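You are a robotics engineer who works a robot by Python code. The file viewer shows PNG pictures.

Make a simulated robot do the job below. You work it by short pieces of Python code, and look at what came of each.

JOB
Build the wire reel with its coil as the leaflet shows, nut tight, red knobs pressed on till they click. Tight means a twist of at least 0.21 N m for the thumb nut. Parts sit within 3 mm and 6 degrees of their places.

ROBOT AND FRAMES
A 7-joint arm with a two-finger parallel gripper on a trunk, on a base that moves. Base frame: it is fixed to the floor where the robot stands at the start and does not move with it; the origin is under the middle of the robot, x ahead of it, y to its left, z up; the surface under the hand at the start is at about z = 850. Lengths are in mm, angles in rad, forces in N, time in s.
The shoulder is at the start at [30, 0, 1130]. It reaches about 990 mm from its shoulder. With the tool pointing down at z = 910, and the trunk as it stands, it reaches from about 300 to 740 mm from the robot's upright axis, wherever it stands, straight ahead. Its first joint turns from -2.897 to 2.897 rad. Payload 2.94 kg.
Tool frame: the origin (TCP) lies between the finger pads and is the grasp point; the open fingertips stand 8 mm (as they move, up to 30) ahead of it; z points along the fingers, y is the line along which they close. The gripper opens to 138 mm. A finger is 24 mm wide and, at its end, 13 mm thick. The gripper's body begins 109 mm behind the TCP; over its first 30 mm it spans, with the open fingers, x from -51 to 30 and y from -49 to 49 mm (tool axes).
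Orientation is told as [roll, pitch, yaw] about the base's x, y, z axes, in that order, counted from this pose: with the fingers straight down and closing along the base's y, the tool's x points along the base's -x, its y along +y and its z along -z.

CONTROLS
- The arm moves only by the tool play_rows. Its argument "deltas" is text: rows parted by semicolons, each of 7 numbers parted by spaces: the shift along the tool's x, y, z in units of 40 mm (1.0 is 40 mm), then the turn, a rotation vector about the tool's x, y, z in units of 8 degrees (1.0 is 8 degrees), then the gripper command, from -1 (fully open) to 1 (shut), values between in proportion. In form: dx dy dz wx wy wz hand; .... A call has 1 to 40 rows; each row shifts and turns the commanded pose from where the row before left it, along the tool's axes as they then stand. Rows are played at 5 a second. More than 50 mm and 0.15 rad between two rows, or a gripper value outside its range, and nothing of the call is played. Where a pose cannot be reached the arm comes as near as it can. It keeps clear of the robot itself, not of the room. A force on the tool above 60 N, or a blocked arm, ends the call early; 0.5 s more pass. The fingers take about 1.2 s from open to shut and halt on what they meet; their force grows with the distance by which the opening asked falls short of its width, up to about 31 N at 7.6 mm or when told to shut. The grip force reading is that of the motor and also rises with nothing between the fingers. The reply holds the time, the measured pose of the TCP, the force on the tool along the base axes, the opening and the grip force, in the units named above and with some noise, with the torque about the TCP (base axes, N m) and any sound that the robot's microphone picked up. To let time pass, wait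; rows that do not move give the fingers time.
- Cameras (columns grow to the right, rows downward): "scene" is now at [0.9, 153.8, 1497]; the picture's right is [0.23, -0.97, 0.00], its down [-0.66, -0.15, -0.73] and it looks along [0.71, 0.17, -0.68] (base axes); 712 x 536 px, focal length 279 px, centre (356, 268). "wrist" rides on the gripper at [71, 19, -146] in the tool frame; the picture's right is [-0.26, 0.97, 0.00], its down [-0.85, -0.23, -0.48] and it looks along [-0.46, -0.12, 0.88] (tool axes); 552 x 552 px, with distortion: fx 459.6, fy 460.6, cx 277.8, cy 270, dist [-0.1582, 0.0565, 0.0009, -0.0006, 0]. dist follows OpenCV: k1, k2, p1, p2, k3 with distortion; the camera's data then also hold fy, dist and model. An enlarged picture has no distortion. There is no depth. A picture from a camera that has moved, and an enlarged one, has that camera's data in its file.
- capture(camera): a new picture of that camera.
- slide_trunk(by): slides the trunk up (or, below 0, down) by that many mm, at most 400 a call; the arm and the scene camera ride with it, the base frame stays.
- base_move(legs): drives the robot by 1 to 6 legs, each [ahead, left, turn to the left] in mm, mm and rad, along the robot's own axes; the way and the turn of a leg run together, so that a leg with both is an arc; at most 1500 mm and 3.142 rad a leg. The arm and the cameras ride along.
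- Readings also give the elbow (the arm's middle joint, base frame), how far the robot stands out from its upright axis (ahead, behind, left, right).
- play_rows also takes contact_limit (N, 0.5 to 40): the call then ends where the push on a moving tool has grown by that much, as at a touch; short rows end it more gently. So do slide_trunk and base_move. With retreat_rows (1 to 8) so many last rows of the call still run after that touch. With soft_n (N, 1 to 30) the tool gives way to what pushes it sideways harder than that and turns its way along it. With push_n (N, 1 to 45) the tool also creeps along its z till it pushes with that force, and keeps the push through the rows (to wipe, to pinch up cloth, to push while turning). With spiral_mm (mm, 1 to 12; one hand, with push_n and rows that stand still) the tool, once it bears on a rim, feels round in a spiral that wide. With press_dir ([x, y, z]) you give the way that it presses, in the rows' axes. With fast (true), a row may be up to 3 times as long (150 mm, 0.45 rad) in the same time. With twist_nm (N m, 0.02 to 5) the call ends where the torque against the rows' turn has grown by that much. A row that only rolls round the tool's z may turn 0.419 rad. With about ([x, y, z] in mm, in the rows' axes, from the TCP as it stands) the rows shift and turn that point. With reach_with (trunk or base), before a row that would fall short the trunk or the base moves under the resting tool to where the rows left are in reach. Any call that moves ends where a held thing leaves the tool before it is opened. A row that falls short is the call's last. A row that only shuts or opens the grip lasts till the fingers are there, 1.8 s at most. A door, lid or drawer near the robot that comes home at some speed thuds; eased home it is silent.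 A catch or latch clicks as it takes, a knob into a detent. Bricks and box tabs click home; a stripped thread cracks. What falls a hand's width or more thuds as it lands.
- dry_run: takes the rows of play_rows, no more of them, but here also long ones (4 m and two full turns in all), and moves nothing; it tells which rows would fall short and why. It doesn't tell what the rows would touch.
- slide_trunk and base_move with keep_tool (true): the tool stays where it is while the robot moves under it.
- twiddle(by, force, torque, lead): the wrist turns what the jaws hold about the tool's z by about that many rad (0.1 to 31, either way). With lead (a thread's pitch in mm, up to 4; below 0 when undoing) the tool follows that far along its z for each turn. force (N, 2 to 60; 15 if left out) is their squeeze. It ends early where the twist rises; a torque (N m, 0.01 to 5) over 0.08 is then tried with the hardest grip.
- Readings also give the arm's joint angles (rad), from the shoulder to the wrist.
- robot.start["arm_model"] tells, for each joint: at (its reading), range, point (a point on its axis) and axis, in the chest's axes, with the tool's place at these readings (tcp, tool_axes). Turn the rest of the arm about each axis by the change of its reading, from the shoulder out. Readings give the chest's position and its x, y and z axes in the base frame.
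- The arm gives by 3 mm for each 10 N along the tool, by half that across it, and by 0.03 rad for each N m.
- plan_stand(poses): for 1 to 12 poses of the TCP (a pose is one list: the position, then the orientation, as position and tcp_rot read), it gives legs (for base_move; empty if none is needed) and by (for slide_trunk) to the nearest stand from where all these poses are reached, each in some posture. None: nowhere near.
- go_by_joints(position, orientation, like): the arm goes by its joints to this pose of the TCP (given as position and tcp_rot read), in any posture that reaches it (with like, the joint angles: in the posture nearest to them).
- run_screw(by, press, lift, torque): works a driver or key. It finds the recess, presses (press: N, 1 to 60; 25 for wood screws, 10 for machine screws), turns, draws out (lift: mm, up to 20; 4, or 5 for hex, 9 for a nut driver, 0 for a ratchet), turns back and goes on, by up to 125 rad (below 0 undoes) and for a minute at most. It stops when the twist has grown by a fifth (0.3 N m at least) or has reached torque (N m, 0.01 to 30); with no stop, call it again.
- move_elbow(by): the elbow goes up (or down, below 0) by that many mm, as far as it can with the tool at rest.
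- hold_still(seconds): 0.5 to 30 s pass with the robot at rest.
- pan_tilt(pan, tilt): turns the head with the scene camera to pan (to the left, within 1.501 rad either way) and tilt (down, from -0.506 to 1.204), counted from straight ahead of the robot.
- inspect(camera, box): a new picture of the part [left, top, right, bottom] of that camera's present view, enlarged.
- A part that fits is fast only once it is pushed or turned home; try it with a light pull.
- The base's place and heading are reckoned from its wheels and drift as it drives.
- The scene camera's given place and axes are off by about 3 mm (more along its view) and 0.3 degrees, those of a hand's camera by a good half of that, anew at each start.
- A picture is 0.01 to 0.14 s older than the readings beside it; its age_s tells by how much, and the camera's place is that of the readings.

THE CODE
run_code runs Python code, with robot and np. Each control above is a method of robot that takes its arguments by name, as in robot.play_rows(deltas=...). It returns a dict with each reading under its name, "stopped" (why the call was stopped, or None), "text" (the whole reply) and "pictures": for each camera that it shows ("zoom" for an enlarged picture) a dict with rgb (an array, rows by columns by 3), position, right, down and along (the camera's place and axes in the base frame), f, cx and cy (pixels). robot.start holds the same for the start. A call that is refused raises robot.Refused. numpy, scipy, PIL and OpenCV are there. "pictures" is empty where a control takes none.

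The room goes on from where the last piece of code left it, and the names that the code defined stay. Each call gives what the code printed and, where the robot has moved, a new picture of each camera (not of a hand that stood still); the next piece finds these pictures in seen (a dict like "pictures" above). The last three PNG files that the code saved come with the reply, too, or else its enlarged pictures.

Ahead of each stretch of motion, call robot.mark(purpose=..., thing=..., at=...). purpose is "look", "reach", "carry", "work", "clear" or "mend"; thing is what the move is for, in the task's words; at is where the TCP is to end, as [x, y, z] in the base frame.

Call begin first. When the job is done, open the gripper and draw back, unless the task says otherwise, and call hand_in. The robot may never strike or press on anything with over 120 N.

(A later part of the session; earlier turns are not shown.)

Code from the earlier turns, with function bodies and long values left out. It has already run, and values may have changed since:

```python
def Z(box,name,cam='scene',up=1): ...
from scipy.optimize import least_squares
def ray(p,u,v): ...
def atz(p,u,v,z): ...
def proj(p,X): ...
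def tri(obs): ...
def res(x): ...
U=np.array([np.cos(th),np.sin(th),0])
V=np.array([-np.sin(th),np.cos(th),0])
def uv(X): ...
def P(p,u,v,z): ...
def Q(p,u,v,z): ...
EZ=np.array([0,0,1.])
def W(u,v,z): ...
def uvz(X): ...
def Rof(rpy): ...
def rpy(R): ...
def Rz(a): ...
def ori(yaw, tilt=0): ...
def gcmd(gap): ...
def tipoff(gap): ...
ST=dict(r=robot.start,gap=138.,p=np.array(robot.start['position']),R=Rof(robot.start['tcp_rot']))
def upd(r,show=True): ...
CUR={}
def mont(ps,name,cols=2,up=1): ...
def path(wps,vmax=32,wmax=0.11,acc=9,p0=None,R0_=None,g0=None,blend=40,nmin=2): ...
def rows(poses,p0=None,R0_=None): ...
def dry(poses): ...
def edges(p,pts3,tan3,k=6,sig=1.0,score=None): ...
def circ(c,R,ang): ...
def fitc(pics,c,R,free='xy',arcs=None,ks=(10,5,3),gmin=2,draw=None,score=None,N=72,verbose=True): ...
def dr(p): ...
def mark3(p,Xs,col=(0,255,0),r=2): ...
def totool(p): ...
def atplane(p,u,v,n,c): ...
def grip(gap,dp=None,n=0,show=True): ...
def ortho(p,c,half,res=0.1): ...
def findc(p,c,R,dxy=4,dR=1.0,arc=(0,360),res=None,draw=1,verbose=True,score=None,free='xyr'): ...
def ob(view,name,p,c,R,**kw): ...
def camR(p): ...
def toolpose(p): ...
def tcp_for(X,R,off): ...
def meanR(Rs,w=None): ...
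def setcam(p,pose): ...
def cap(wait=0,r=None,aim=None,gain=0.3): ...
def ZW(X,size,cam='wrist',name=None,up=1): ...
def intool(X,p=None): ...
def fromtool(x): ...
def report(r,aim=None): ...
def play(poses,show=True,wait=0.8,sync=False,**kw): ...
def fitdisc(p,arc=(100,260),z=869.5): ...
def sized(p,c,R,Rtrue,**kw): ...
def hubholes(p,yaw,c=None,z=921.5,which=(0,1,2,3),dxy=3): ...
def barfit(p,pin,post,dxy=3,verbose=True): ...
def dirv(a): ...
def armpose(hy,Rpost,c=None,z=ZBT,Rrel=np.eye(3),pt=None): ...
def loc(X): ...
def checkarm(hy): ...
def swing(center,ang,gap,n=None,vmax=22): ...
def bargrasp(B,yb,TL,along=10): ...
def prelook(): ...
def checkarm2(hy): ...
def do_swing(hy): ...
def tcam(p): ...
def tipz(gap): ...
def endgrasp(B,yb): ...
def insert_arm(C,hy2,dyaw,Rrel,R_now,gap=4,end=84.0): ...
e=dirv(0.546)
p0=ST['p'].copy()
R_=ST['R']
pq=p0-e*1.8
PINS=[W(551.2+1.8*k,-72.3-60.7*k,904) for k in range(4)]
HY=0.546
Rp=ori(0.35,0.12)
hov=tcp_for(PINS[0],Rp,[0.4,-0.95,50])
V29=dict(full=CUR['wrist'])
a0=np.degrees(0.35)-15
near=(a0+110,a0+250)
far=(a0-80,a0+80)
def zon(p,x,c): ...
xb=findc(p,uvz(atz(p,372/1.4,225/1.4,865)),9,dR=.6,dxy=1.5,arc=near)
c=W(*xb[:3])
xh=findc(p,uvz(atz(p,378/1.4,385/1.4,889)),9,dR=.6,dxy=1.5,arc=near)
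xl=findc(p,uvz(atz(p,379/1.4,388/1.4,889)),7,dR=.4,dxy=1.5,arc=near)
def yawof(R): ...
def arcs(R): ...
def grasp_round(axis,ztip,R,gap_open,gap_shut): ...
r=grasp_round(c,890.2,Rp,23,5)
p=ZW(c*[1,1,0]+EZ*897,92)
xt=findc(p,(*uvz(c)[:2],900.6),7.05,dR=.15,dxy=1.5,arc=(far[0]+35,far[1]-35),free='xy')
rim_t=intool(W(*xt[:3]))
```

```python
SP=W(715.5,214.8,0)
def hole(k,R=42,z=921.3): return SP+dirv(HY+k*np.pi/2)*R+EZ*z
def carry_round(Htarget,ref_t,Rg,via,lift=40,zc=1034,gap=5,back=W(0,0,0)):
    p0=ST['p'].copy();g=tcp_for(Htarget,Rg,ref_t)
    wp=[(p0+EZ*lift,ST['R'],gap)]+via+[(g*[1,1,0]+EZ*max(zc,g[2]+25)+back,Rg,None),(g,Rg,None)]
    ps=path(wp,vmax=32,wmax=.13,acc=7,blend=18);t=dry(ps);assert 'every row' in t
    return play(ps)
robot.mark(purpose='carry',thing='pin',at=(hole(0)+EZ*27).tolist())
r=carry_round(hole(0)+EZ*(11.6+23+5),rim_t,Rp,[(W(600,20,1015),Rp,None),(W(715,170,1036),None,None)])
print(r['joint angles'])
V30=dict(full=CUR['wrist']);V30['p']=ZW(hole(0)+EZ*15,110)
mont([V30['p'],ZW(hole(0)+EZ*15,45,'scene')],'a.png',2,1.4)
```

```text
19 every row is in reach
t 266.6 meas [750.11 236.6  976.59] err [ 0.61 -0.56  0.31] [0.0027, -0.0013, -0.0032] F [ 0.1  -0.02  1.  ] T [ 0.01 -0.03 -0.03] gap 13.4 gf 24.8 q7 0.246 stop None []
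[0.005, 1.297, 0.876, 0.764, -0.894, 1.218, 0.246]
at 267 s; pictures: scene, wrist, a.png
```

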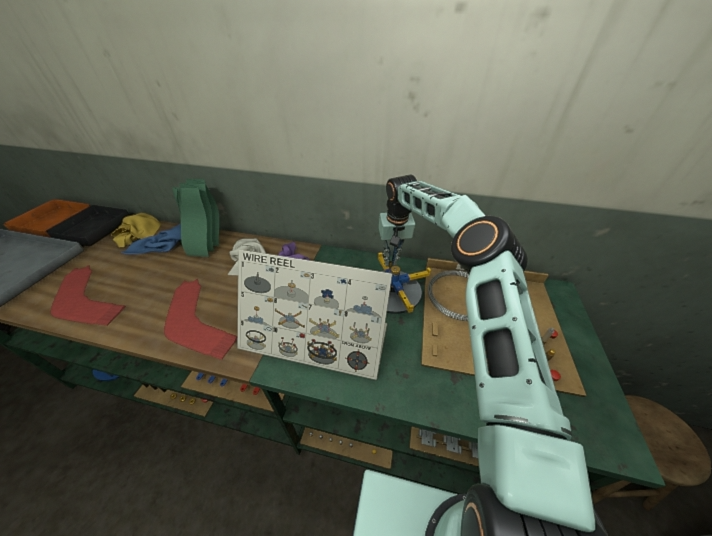

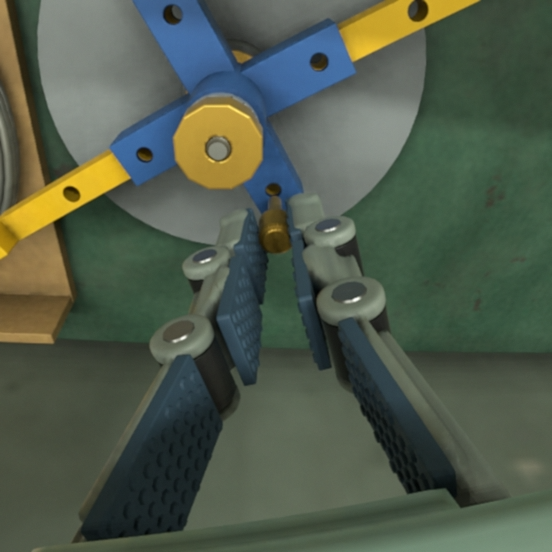

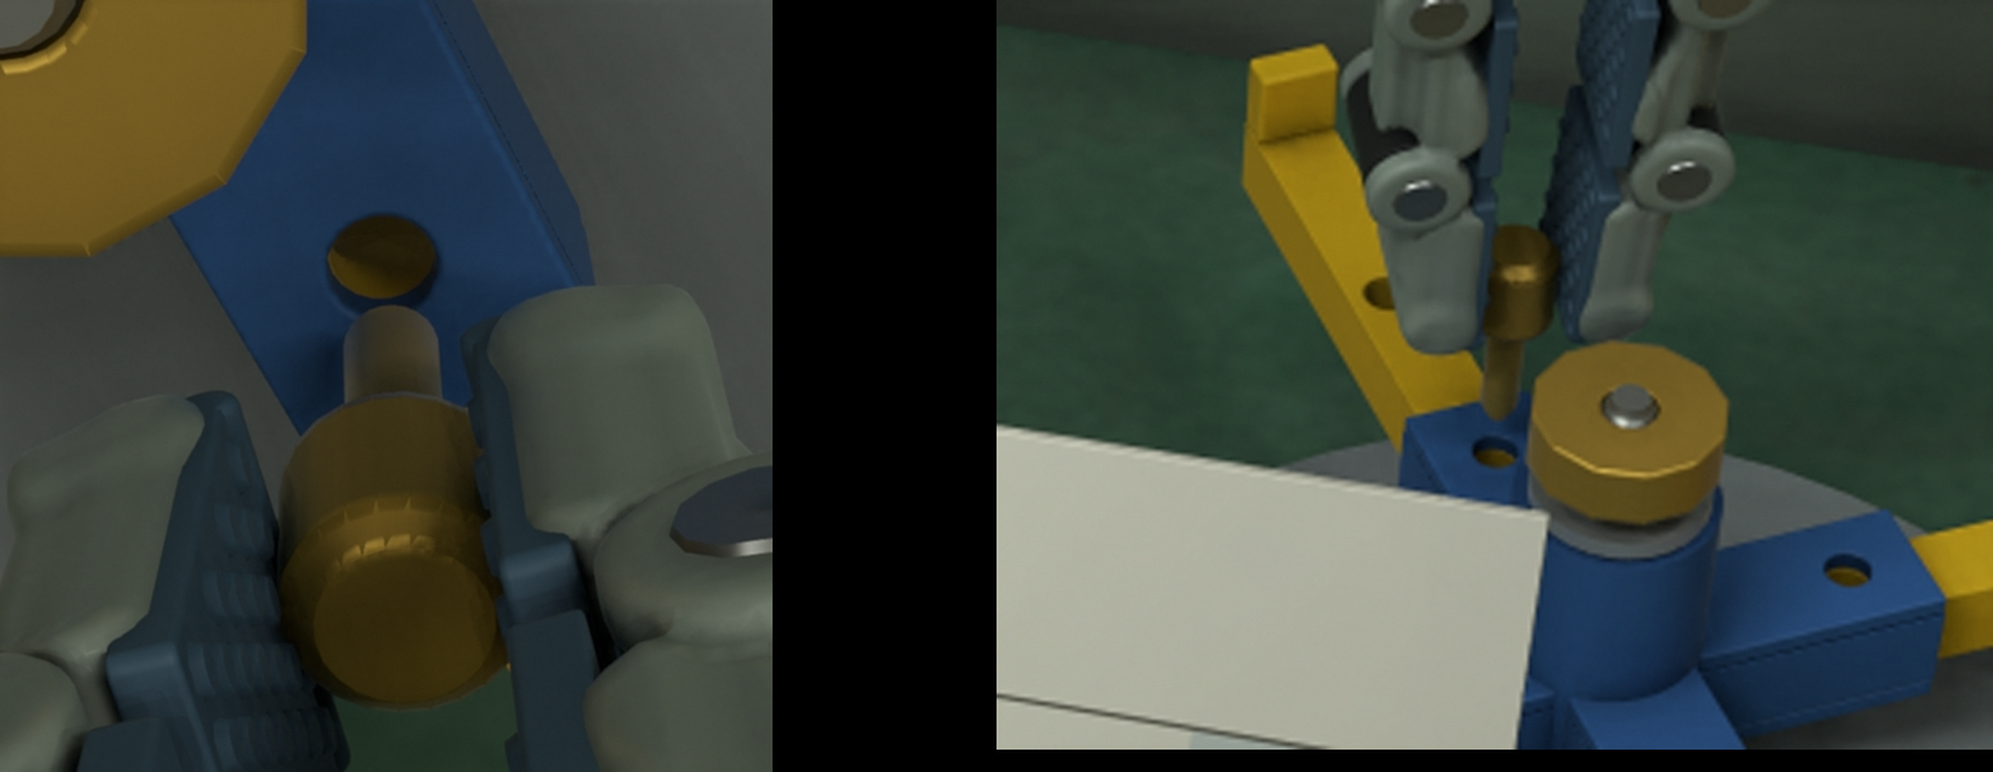

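```python
V30['h']=ZW(SP+EZ*921,250);c,HY2,C=hubholes(V30['h'],HY,which=(0,1,2,3),z=921.3)
p=V30['p'];near,far=arcs(ST['R'])
def pinlook(p,k,C,HY2,arcn=None):
    near,far=arcs(ST['R']);Hh=C+dirv(HY2+k*np.pi/2)*42
    xh=findc(p,uvz(Hh),3.6,dR=.1,dxy=1.5,arc=(near[0]-30,near[1]+30),free='xy',verbose=False)
    X=fromtool(rim_t);xt=findc(p,uvz(X),7.05,dR=.1,dxy=1,arc=(far[0]+35,far[1]-35),free='xy',verbose=False)
    xl=findc(p,uvz(X-EZ*11.6),7.0,dR=.05,dxy=1,arc=(near[0]+30,near[1]-30),free='xy',verbose=False)
    xs=findc(p,uvz(X-EZ*SHK),3.0,dR=.05,dxy=2,arc=(near[0]-20,near[1]+20),free='xy',verbose=False)
    print('hole',xh,'model',uvz(Hh),'\nrim',xt,'low',xl,'shank',xs);return W(*xh[:3]),W(*xt[:3]),W(*xl[:3]),W(*xs[:3])
SHK=30
Hh,Xt,Xl,Xs=pinlook(p,0,C,HY2);print(zon(p,[*uvz(Xs),3],(Xt+Xl)/2))
for k in(1,3): 
    X=C+dirv(HY2+k*np.pi/2)*86-EZ*4;x=findc(ZW(X,92),uvz(X),4.25,dR=.2,dxy=2,verbose=False);d=W(*x[:3])-C;print(k,d@dirv(HY2+k*np.pi/2),d@dirv(HY2+(k+1)*np.pi/2))
mont([dr(p),dr(V30['h'])],'a.png',2,1.4)
```

```text
hub c [714.22 214.12] R 41.95 yaw 0.5550 res 0.07 scaled [714.28 214.11 921.08]
hole [749.89 236.27 921.08   3.6 ] model [749.98 236.24 921.08] 
rim [751.51 236.49 960.99   7.15] low [751.83 236.71 949.39   7.05] shank [750.99 236.64 930.99   3.05]
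(array([751.65, 236.73, 929.66]), np.float64(3.021943366236501))
1 85.80407553084673 0.15586809396032894
3 85.88086941289147 -0.2685255093213673
at 267 s; pictures: a.png
```

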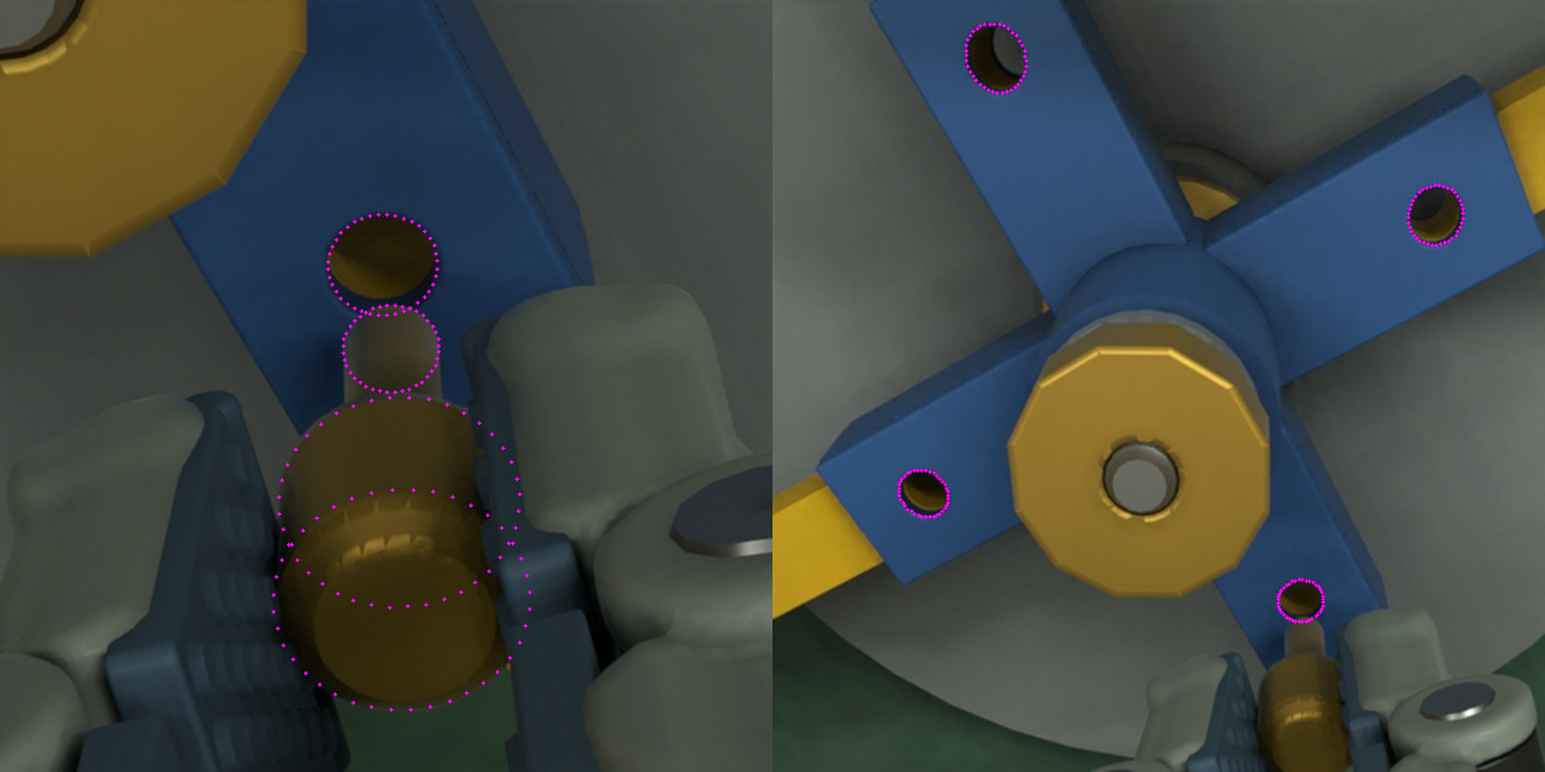

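```python
SHK=31.3
def lower(dxy,depth,gap,first=(1,3,5.5,8,10.5,13),limit=6,over=2.0):
    g=ST['p']+dxy*[1,1,0];R=ST['R']
    zs=list(first)+list(np.arange(first[-1]+4.5,depth-3,4.5))+[depth-2,depth,depth+over]
    return play([(g-EZ*z,R,gap) for z in zs],contact_limit=limit)
r=lower(Hh-(Xt+Xl)/2,28.3,5)
print('head bottom',uvz(fromtool(rim_t)-EZ*11.6))
mont([ZW(hole(0)+EZ*8,110),ZW(hole(0)+EZ*8,45,'scene')],'a.png',2,1.4)
```

```text
t 269.0 meas [747.92 236.65 946.35] err [ 0.02 -0.01  0.28] [0.0015, -0.0016, -0.0013] F [0.27 0.24 2.1 ] T [0.   0.02 0.02] gap 13.4 gf 25.1 q7 0.264 stop None []
head bottom [749.81 236.13 919.18]
at 269 s; pictures: scene, wrist, a.png
```

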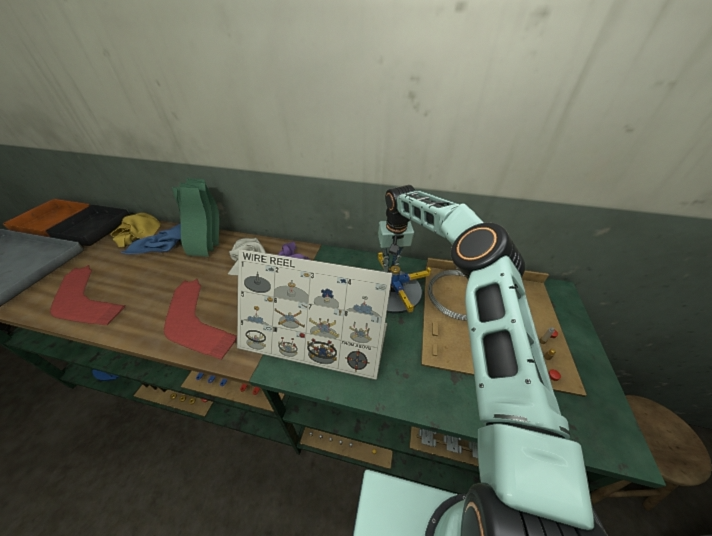

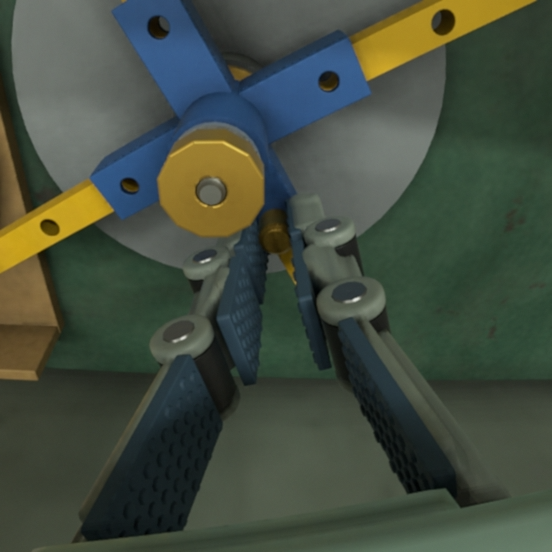

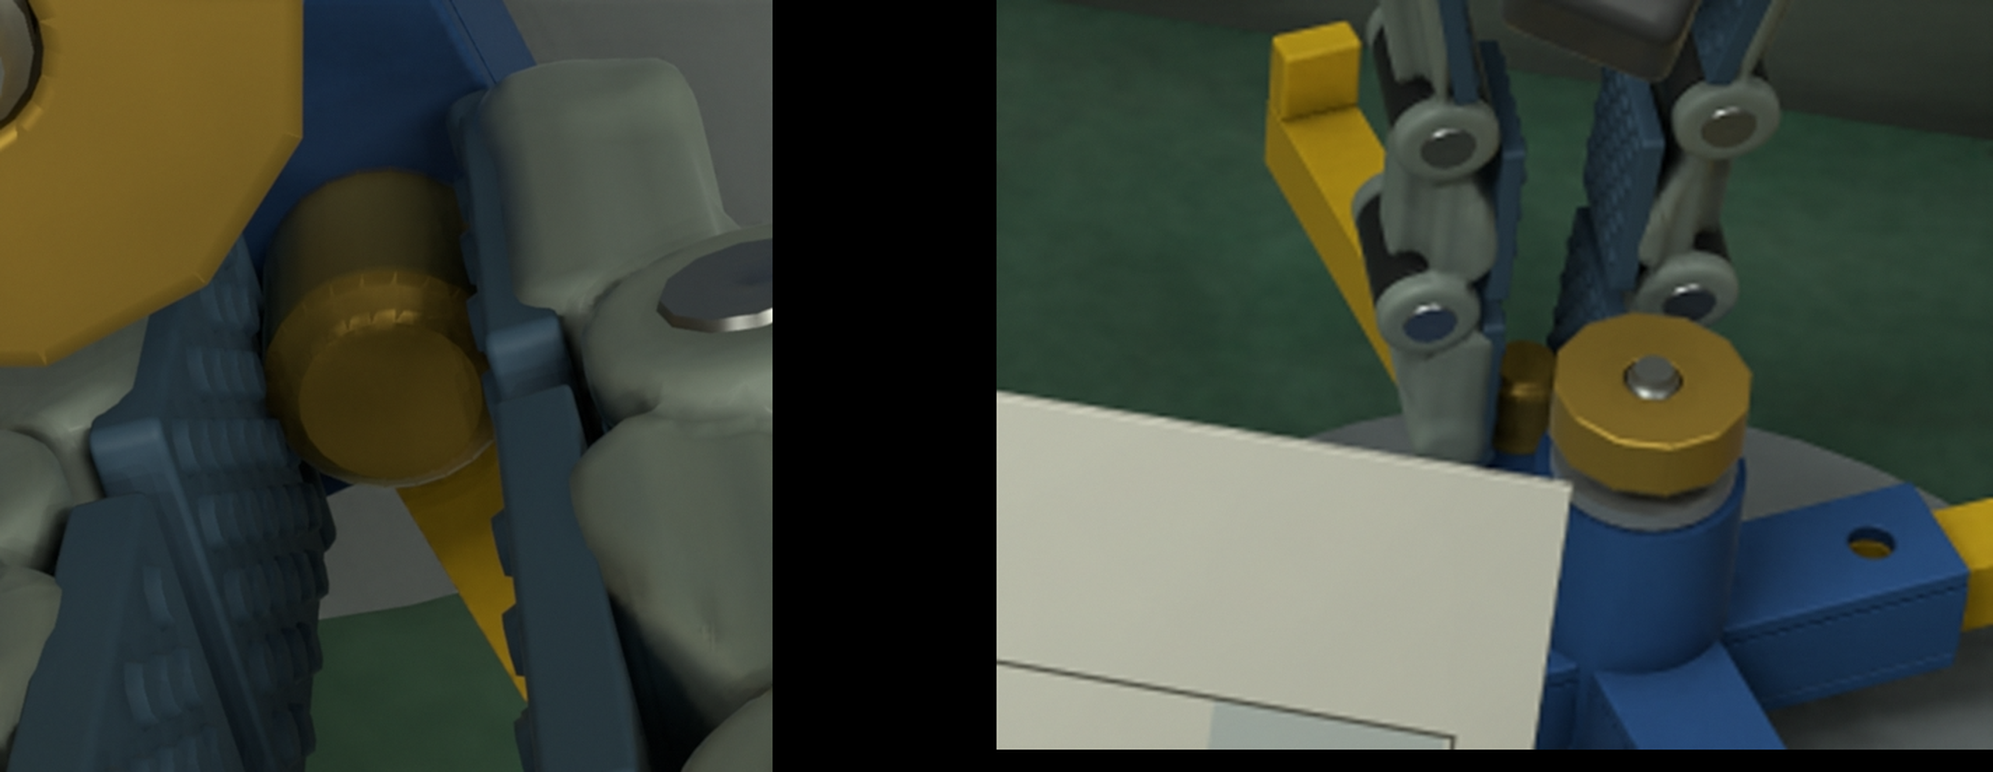

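```python
p0=ST['p'].copy();R_=ST['R']
robot.mark(purpose='work',thing='pin',at=(p0-EZ*1).tolist())
r=play([(p0-EZ*2.5,R_,5),(p0-EZ*5,R_,5),(p0-EZ*5,R_,5)],wait=0)
c,y_,C_=hubholes(ZW(SP+EZ*921,280),HY2,which=(1,2,3),z=921.3);print('head bottom',uvz(fromtool(rim_t)-EZ*11.6))
```

```text
t 269.7 meas [747.88 237.23 946.31] err [-0.03  0.58  5.16] [0.0032, -0.0042, -0.0027] F [-0.65  0.27 11.  ] T [-0.06  0.05 -0.01] gap 13.4 gf 24.9 q7 0.264 stop None []
hub c [713.64 214.95] R 41.80 yaw 0.5520 res 0.03 scaled [713.91 214.91 920.53]
head bottom [749.85 236.75 919.35]
at 270 s; pictures: scene, wrist, 484_zoom.png
```

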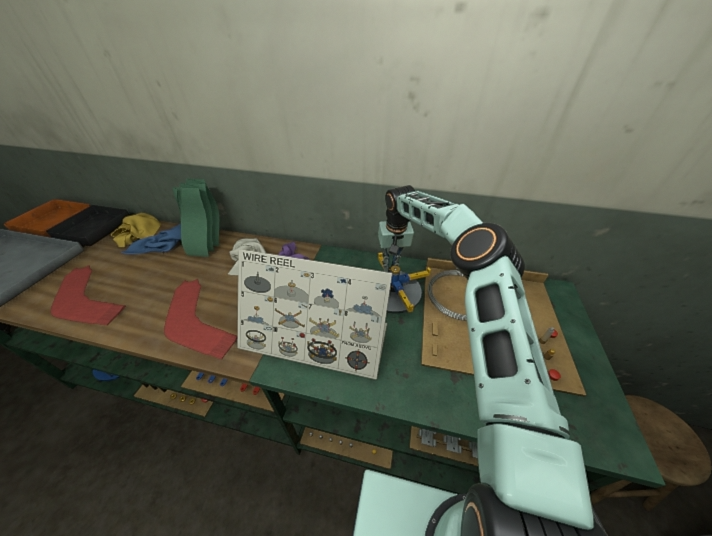

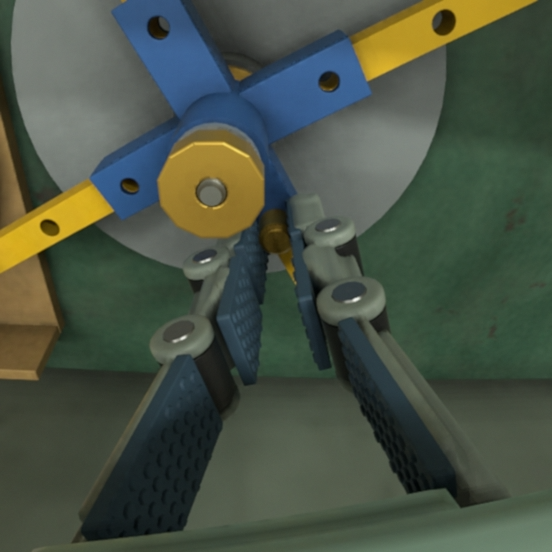

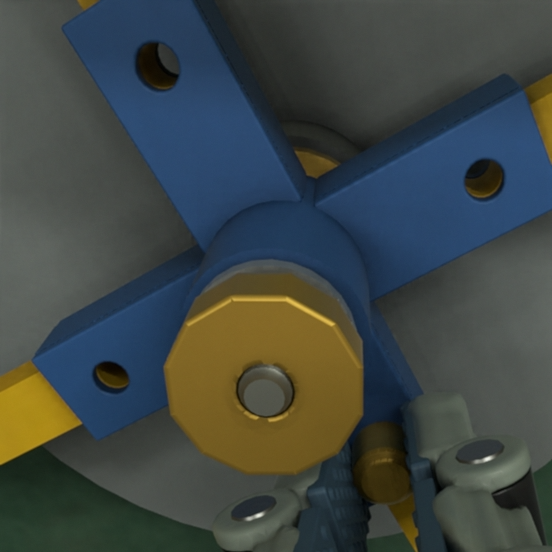

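```python
def release_and_go(unload,gap_shut,gap_open,zup,wps,thing,nextthing,at):
    p0=ST['p'].copy();R_=ST['R'];pq=p0+EZ*unload
    robot.mark(purpose='clear',thing=thing,at=(pq*[1,1,0]+EZ*zup).tolist())
    r=play(([(p0+EZ*unload*0.6,R_,gap_shut)] if unload>3 else [])+[(pq,R_,(gap_shut+gap_open)/2+2),(pq,R_,gap_open)],wait=0,show=False)
    robot.mark(purpose='reach',thing=nextthing,at=list(map(float,at)))
    ps=path([(pq*[1,1,0]+EZ*zup,R_,gap_open)]+wps,vmax=32,wmax=.13,acc=8,blend=20);t=dry(ps);assert 'every row' in t
    return play(ps)
def look_pin(X):
    p=ZW(X-EZ*14,92);near,far=arcs(ST['R'])
    xb=findc(p,uvz(X*[1,1,0]+EZ*865),9.03,dR=.1,dxy=4,arc=near,free='xy',verbose=False)
    xh=findc(p,(xb[0],xb[1],888.9),9.0,dR=.1,dxy=1.2,arc=near,free='xy',verbose=False)
    xt=findc(p,(xb[0],xb[1],900.5),7.05,dR=.1,dxy=1.2,arc=far,free='xy',verbose=False)
    print('holder foot',xb,'top',xh,'rim',xt);return p,W(*xh[:3])
def in_hand_pin(c):
    near,far=arcs(ST['R']);p=ZW(c*[1,1,0]+EZ*897,92);xt=findc(p,(*uvz(c)[:2],900.6),7.05,dR=.1,dxy=1.5,arc=(far[0]+35,far[1]-35),free='xy',verbose=False)
    t=intool(W(*xt[:3]));print('rim in tool',t);return p,t
SP=W(714.8,214.5,0);HY=0.554
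Rp=ori(-0.62);X=PINS[1]+W(1,-0.5,0);hov=tcp_for(X,Rp,[0.4,-0.95,48])
r=release_and_go(6,5,22,1012,[(W(620,0,1015),ori(-0.2,0.03),26),(hov+W(0,15,30),Rp,26),(hov,Rp,26)],'pin','pin',X+EZ*10)
p,c=look_pin(X)
mont([dr(p),ZW(hole(0)+EZ*8,45,'scene')],'a.png',2,1.3)
```

```text
19 every row is in reach
t 274.9 meas [ 556.34 -132.99  952.5 ] err [ 1.46 -0.03  0.5 ] [0.0015, 0.0007, -0.0024] F [ 0.61 -0.05  0.  ] T [-0.03  0.03  0.05] gap 25.8 gf 0.0 q7 0.866 stop None []
holder foot [ 552.65 -131.62  865.      9.13] top [ 552.62 -131.51  888.9     9.  ] rim [ 552.58 -131.56  900.5     6.95]
at 275 s; pictures: scene, wrist, a.png
```

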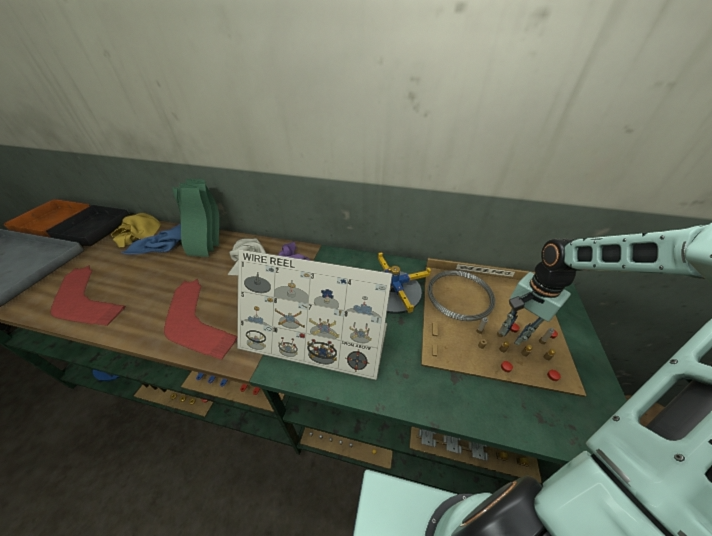

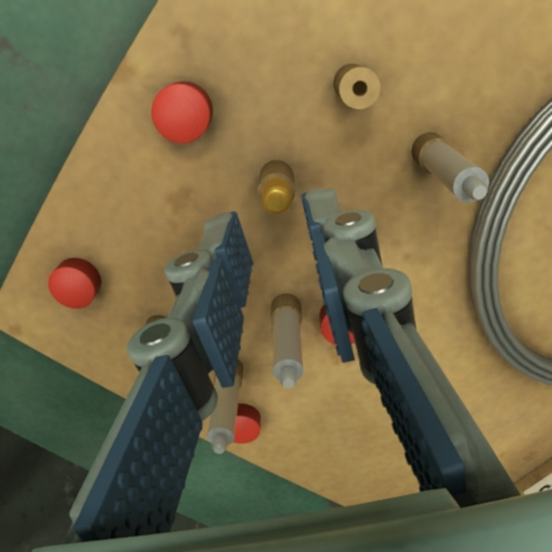

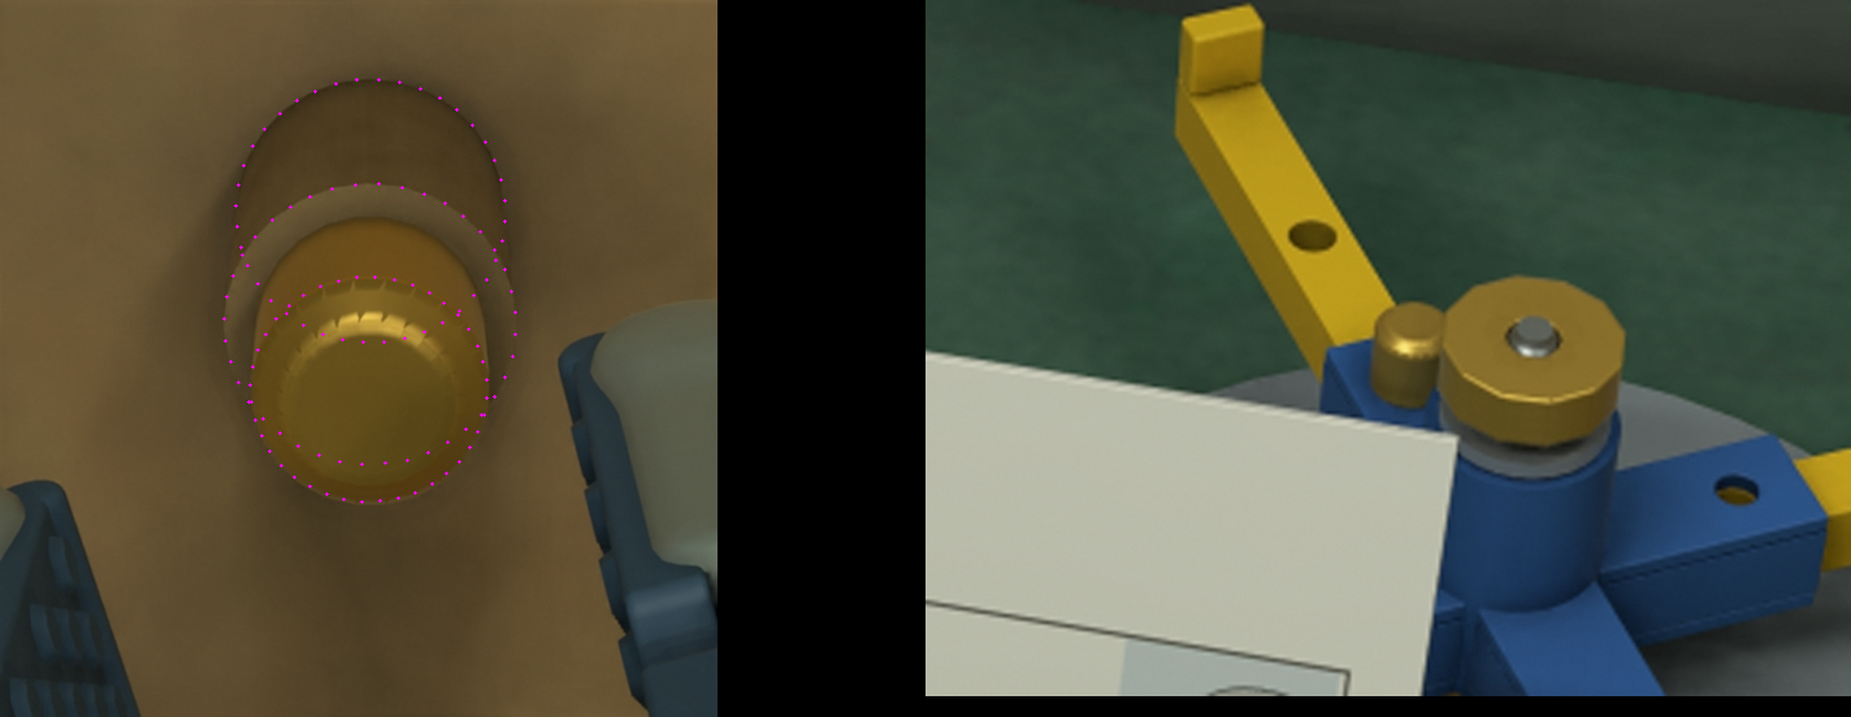

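```python
r=grasp_round(c,890.2,Rp,23,5);p,rim_t=in_hand_pin(c)
assert 12.5<r['finger_gap']<14.6
robot.mark(purpose='carry',thing='pin',at=(hole(1)+EZ*26).tolist())
r=carry_round(hole(1)+EZ*(11.6+23+4),rim_t,Rp,[(W(625,0,1015),Rp,None),(W(680,170,1036),None,None)])
def pin_hover(k,which):
    Vx=dict(full=CUR['wrist']);Vx['p']=ZW(hole(k)+EZ*15,110);Vx['h']=ZW(SP+EZ*921,260)
    c,HY2,C=hubholes(Vx['h'],HY,which=which,z=921.2)
    o=pinlook(Vx['p'],k,C,HY2);mont([dr(Vx['p']),dr(Vx['h'])],'a.png',2,1.3);return o,C,HY2
mont([ZW(hole(1)+EZ*15,110),ZW(SP+EZ*921,260)],'a.png',2,1.3)
```

```text
t 276.8 meas [ 555.24 -130.96  916.03] err [1.7  0.04 1.53] [0.0011, 0.0016, -0.0021] F [ 0.02 -0.18  0.09] T [ 0.01 -0.01  0.  ] gap 14.1 gf 22.3 q7 0.908 stop None []
rim in tool [-0.24 -1.04 14.36]
20 every row is in reach
t 281.2 meas [692.61 251.94 972.64] err [-0.5   0.73 -1.61] [0.0002, -0.005, 0.0049] F [-0.82  0.41 -0.4 ] T [0.   0.01 0.01] gap 14.1 gf 22.4 q7 1.26 stop None []
at 281 s; pictures: scene, wrist, a.png
```

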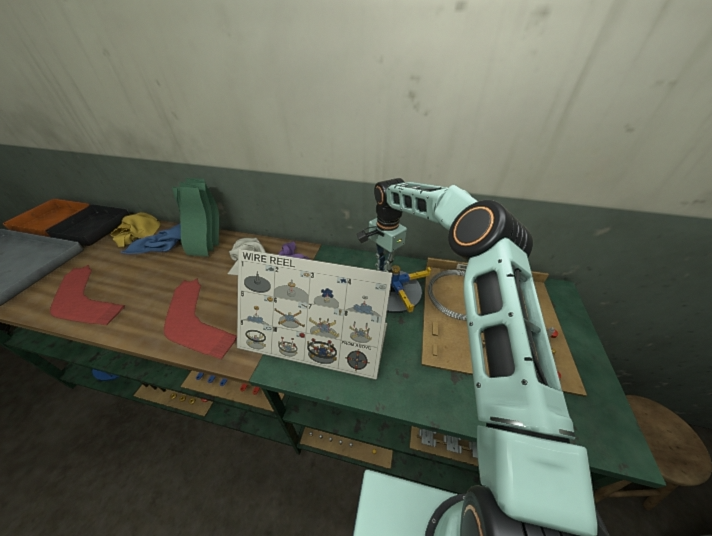

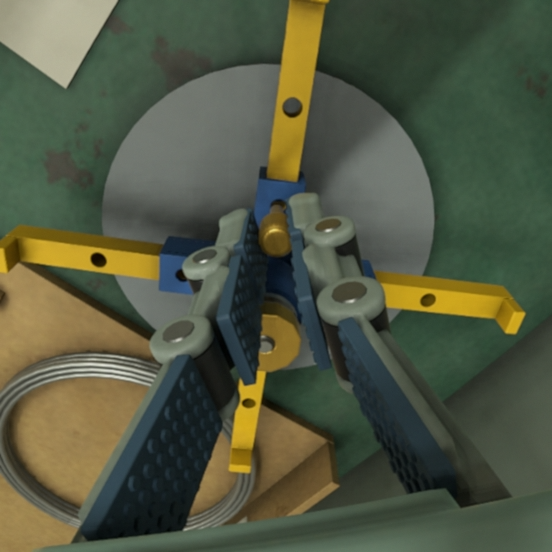

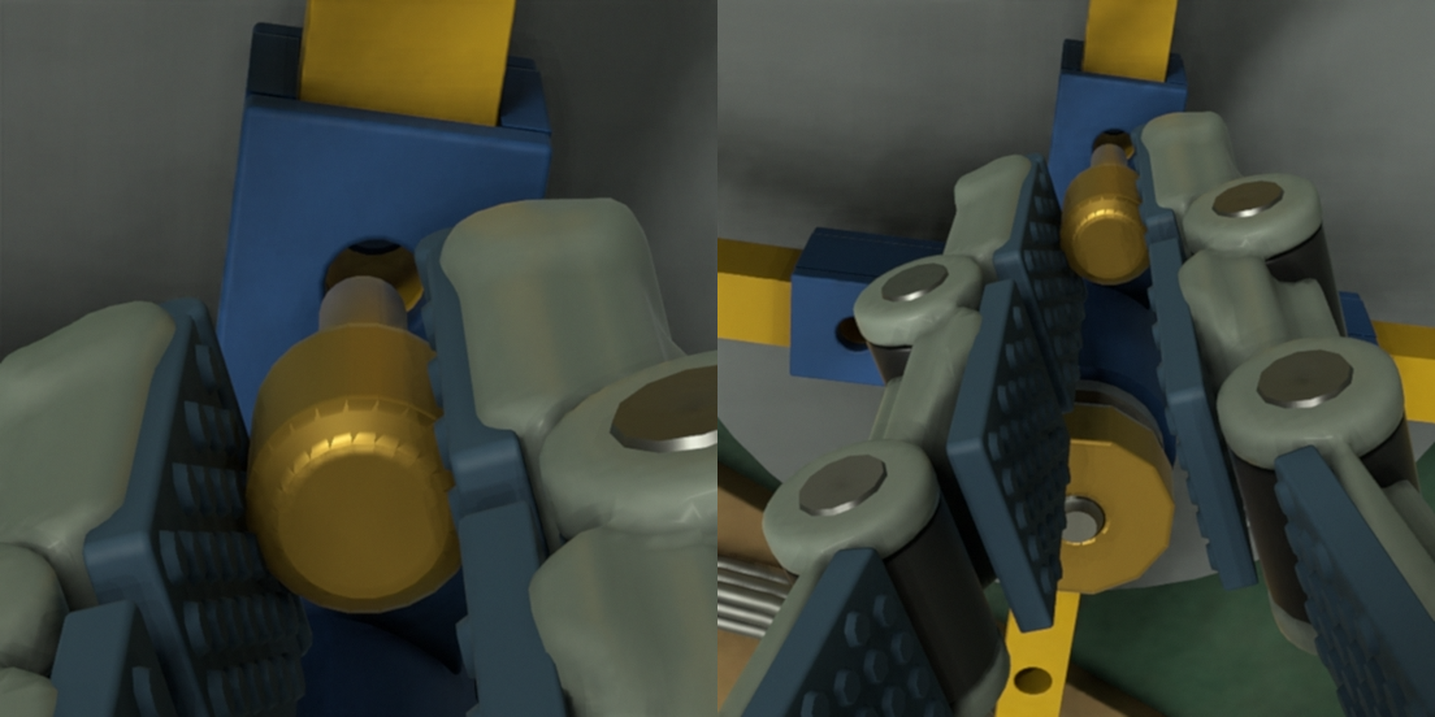

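```python
def reelpose(items,dxy=3.5,z=921.2):
    # items: (k,R) holes ; R=42 on socket tops, R=86 on arms
    obs=[]
    for k,R in items:
        dz=0 if R==42 else -4.0;X=SP+dirv(HY+k*np.pi/2)*R+EZ*(z+dz);p=ZW(X,92)
        x=findc(p,uvz(X),3.6 if R==42 else 4.22,dR=.12,dxy=dxy,verbose=False);obs.append((k,R if R==42 else 85.9,dz,p,proj(p,W(*x[:3]))))
    def res(x): return np.concatenate([(proj(p,W(x[0],x[1],x[2]+dz)+dirv(x[3]+k*np.pi/2)*R)-q)/p['f']*200 for k,R,dz,p,q in obs]+[[(x[2]-z)*0.1]])
    s=least_squares(res,[*uvz(SP)[:2],z,HY]);print('reel',s.x[:3],'yaw %.4f'%s.x[3],'res',np.round(s.fun,2));return W(*s.x[:3]),s.x[3]
C,HY2=reelpose([(0,86),(1,86),(2,86),(3,86)])
p=ZW(hole(1)+EZ*15,110);Hh,Xt,Xl,Xs=pinlook(p,1,C,HY2)
mont([dr(p)],'a.png',1,1.4)
```

```text
reel [714.91 215.04 921.71] yaw 0.5481 res [-0.05 -0.04  0.05 -0.05  0.03  0.09 -0.06  0.01  0.05]
hole [693.09 250.83 921.71   3.5 ] model [693.03 250.89 921.71] 
rim [692.5  250.55 959.42   7.05] low [692.39 250.67 947.82   7.05] shank [692.5  250.43 928.12   3.05]
at 281 s; pictures: a.png
```

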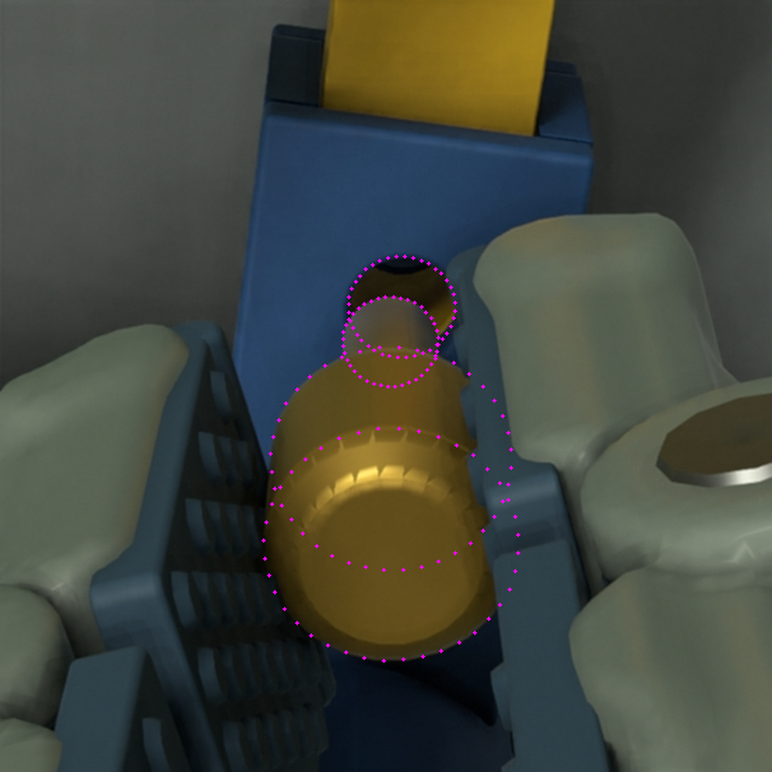

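```python
r=lower(Hh-(Xt+Xl+Xs)/3,Xl[2]-Hh[2],5,over=3.5,limit=8)
C_,y_=reelpose([(0,86),(1,86),(2,86)]);print('head bottom over socket top %.2f'%(fromtool(rim_t)[2]-11.6-C_[2]))
mont([ZW(hole(1)+EZ*8,110)],'a.png',1,1.3)
```

```text
t 283.8 meas [692.37 251.81 946.03] err [-1.22  0.11  1.86] [0.0016, -0.0028, 0.0033] F [-1.21 -0.73  5.8 ] T [-0.05  0.04 -0.01] gap 14.1 gf 22.1 q7 1.26 stop None []
reel [713.92 215.64 920.8 ] yaw 0.5514 res [ 0.01 -0.12  0.08  0.08 -0.1   0.02 -0.04]
head bottom over socket top -0.73
at 284 s; pictures: scene, wrist, a.png
```

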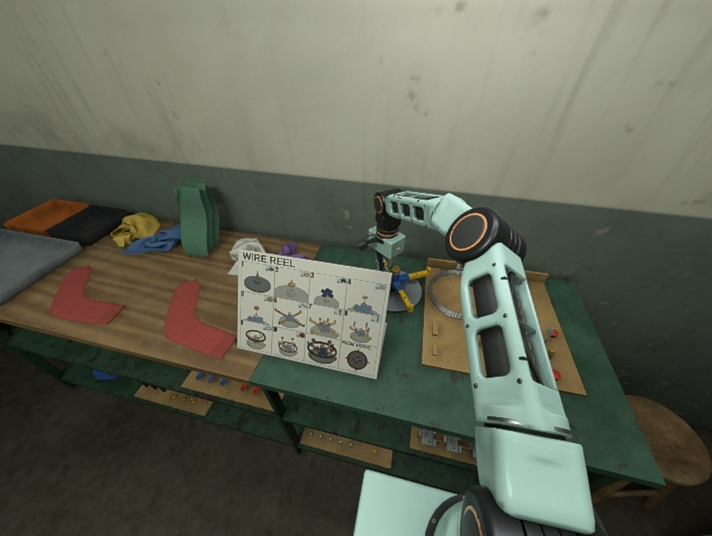

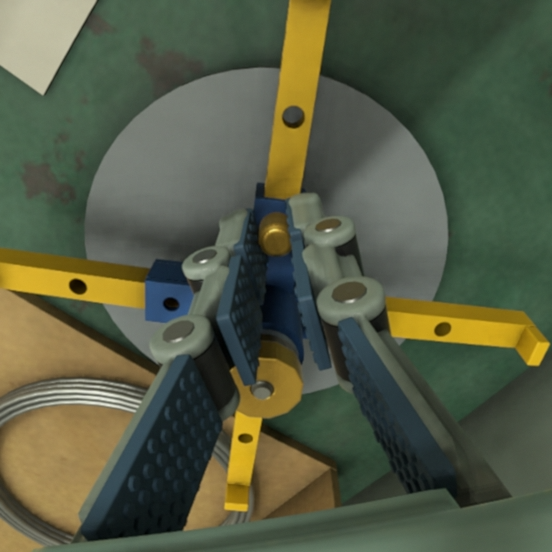

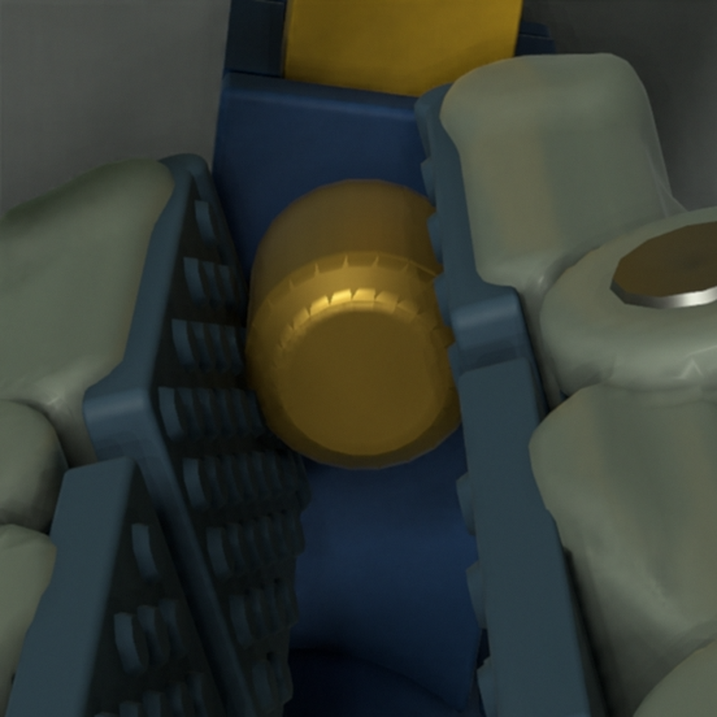

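```python
X=PINS[2]+W(0.3,1,0);hov=tcp_for(X,Rp,[0.4,-0.95,48])
r=release_and_go(3,5,22,1012,[(W(660,100,1018),Rp,26),(hov+W(5,25,35),Rp,26),(hov,Rp,26)],'pin','pin',X+EZ*10)
p0_,c=look_pin(X)
assert np.linalg.norm((c-X)[:2])<4
r=grasp_round(c,890.2,Rp,23,5);p,rim_t=in_hand_pin(c)
assert 12.5<r['finger_gap']<14.6
robot.mark(purpose='carry',thing='pin',at=(hole(3)+EZ*26).tolist())
r=carry_round(hole(3)+EZ*(11.6+23+4),rim_t,Rp,[(W(610,-90,1005),Rp,None)],zc=1005,lift=45)
mont([dr(p0_),dr(p),ZW(hole(3)+EZ*15,110)],'a.png',3)
```

```text
21 every row is in reach
t 289.1 meas [ 555.86 -193.02  951.62] err [-0.12 -0.86 -0.38] [0.0019, -0.0018, -0.0038] F [ 0.31 -0.39  1.3 ] T [0.   0.   0.01] gap 25.7 gf 0.0 q7 0.731 stop None []
holder foot [ 555.52 -191.92  865.      9.13] top [ 555.53 -191.82  888.9     9.  ] rim [ 555.5  -191.89  900.5     6.95]
t 291.4 meas [ 555.6  -190.7   915.66] err [-0.85  0.61  1.16] [-0.0062, -0.0009, -0.0004] F [-0.29 -0.67  0.05] T [-0.03  0.07  0.  ] gap 14.3 gf 21.9 q7 0.771 stop None []
rim in tool [-0.06 -1.06 14.25]
20 every row is in reach
t 295.8 meas [737.13 181.51 974.05] err [-0.34  1.83 -0.09] [0.003, -0.0034, 0.0001] F [-0.46 -0.19 -0.3 ] T [0.   0.01 0.01] gap 14.3 gf 22.6 q7 1.073 stop None []
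at 296 s; pictures: scene, wrist, a.png
```

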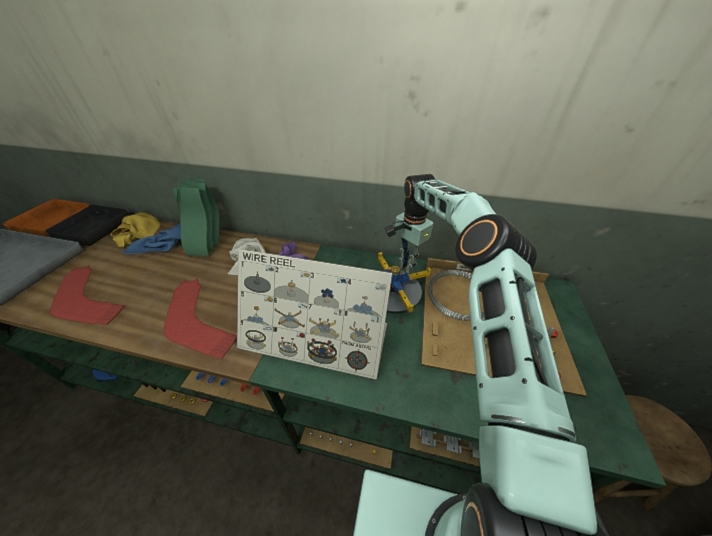

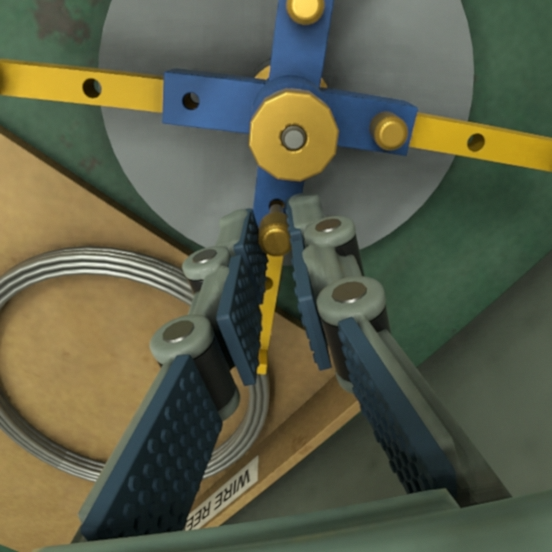

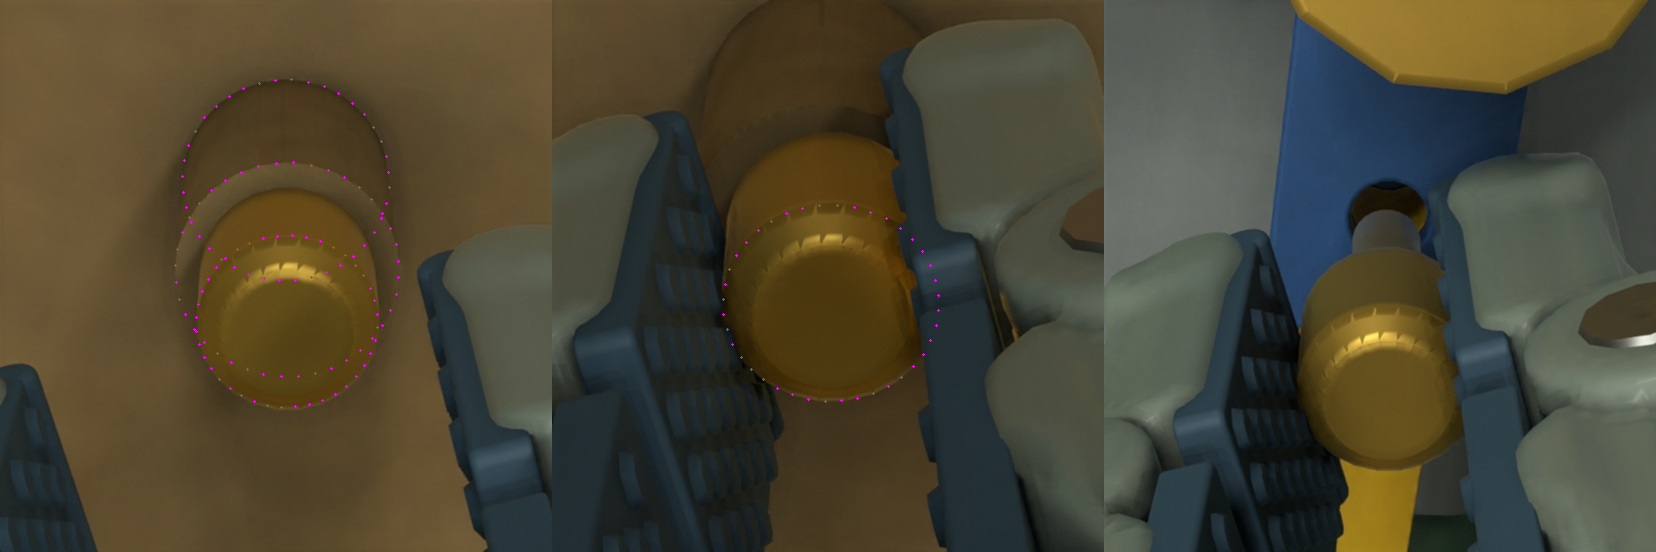

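```python
C,HY2=reelpose([(0,86),(2,86),(2,42)])
p=ZW(hole(3)+EZ*15,110);Hh,Xt,Xl,Xs=pinlook(p,3,C,HY2)
d=Hh-(Xt+Xl+Xs)/3;assert np.linalg.norm(d[:2])<2.5
r=lower(d,Xl[2]-Hh[2],5,over=3.5,limit=8)
C_,y_=reelpose([(0,86),(2,86),(2,42)]);print('head bottom over socket top %.2f'%(fromtool(rim_t)[2]-11.6-C_[2]))
mont([dr(p),ZW(hole(3)+EZ*8,110)],'a.png',2,1.2)
```

```text
reel [714.89 214.78 921.04] yaw 0.5496 res [ 0.03  0.08  0.07  0.17 -0.09 -0.24 -0.02]
hole [736.96 179.19 921.04   3.5 ] model [736.83 178.96 921.04] 
rim [736.64 179.44 959.87   7.05] low [736.62 179.58 948.27   7.05] shank [736.57 179.39 928.57   3.05]
t 298.2 meas [737.73 178.96 946.36] err [ 0.02 -0.99  2.97] [0.003, -0.0042, -0.0012] F [-0.15 -0.99  3.8 ] T [ 0.01 -0.03 -0.01] gap 14.3 gf 22.0 q7 1.082 stop None []
reel [714.58 214.72 921.39] yaw 0.5485 res [ 0.01  0.09  0.03  0.22 -0.04 -0.3   0.02]
head bottom over socket top -0.89
at 298 s; pictures: scene, wrist, a.png
```

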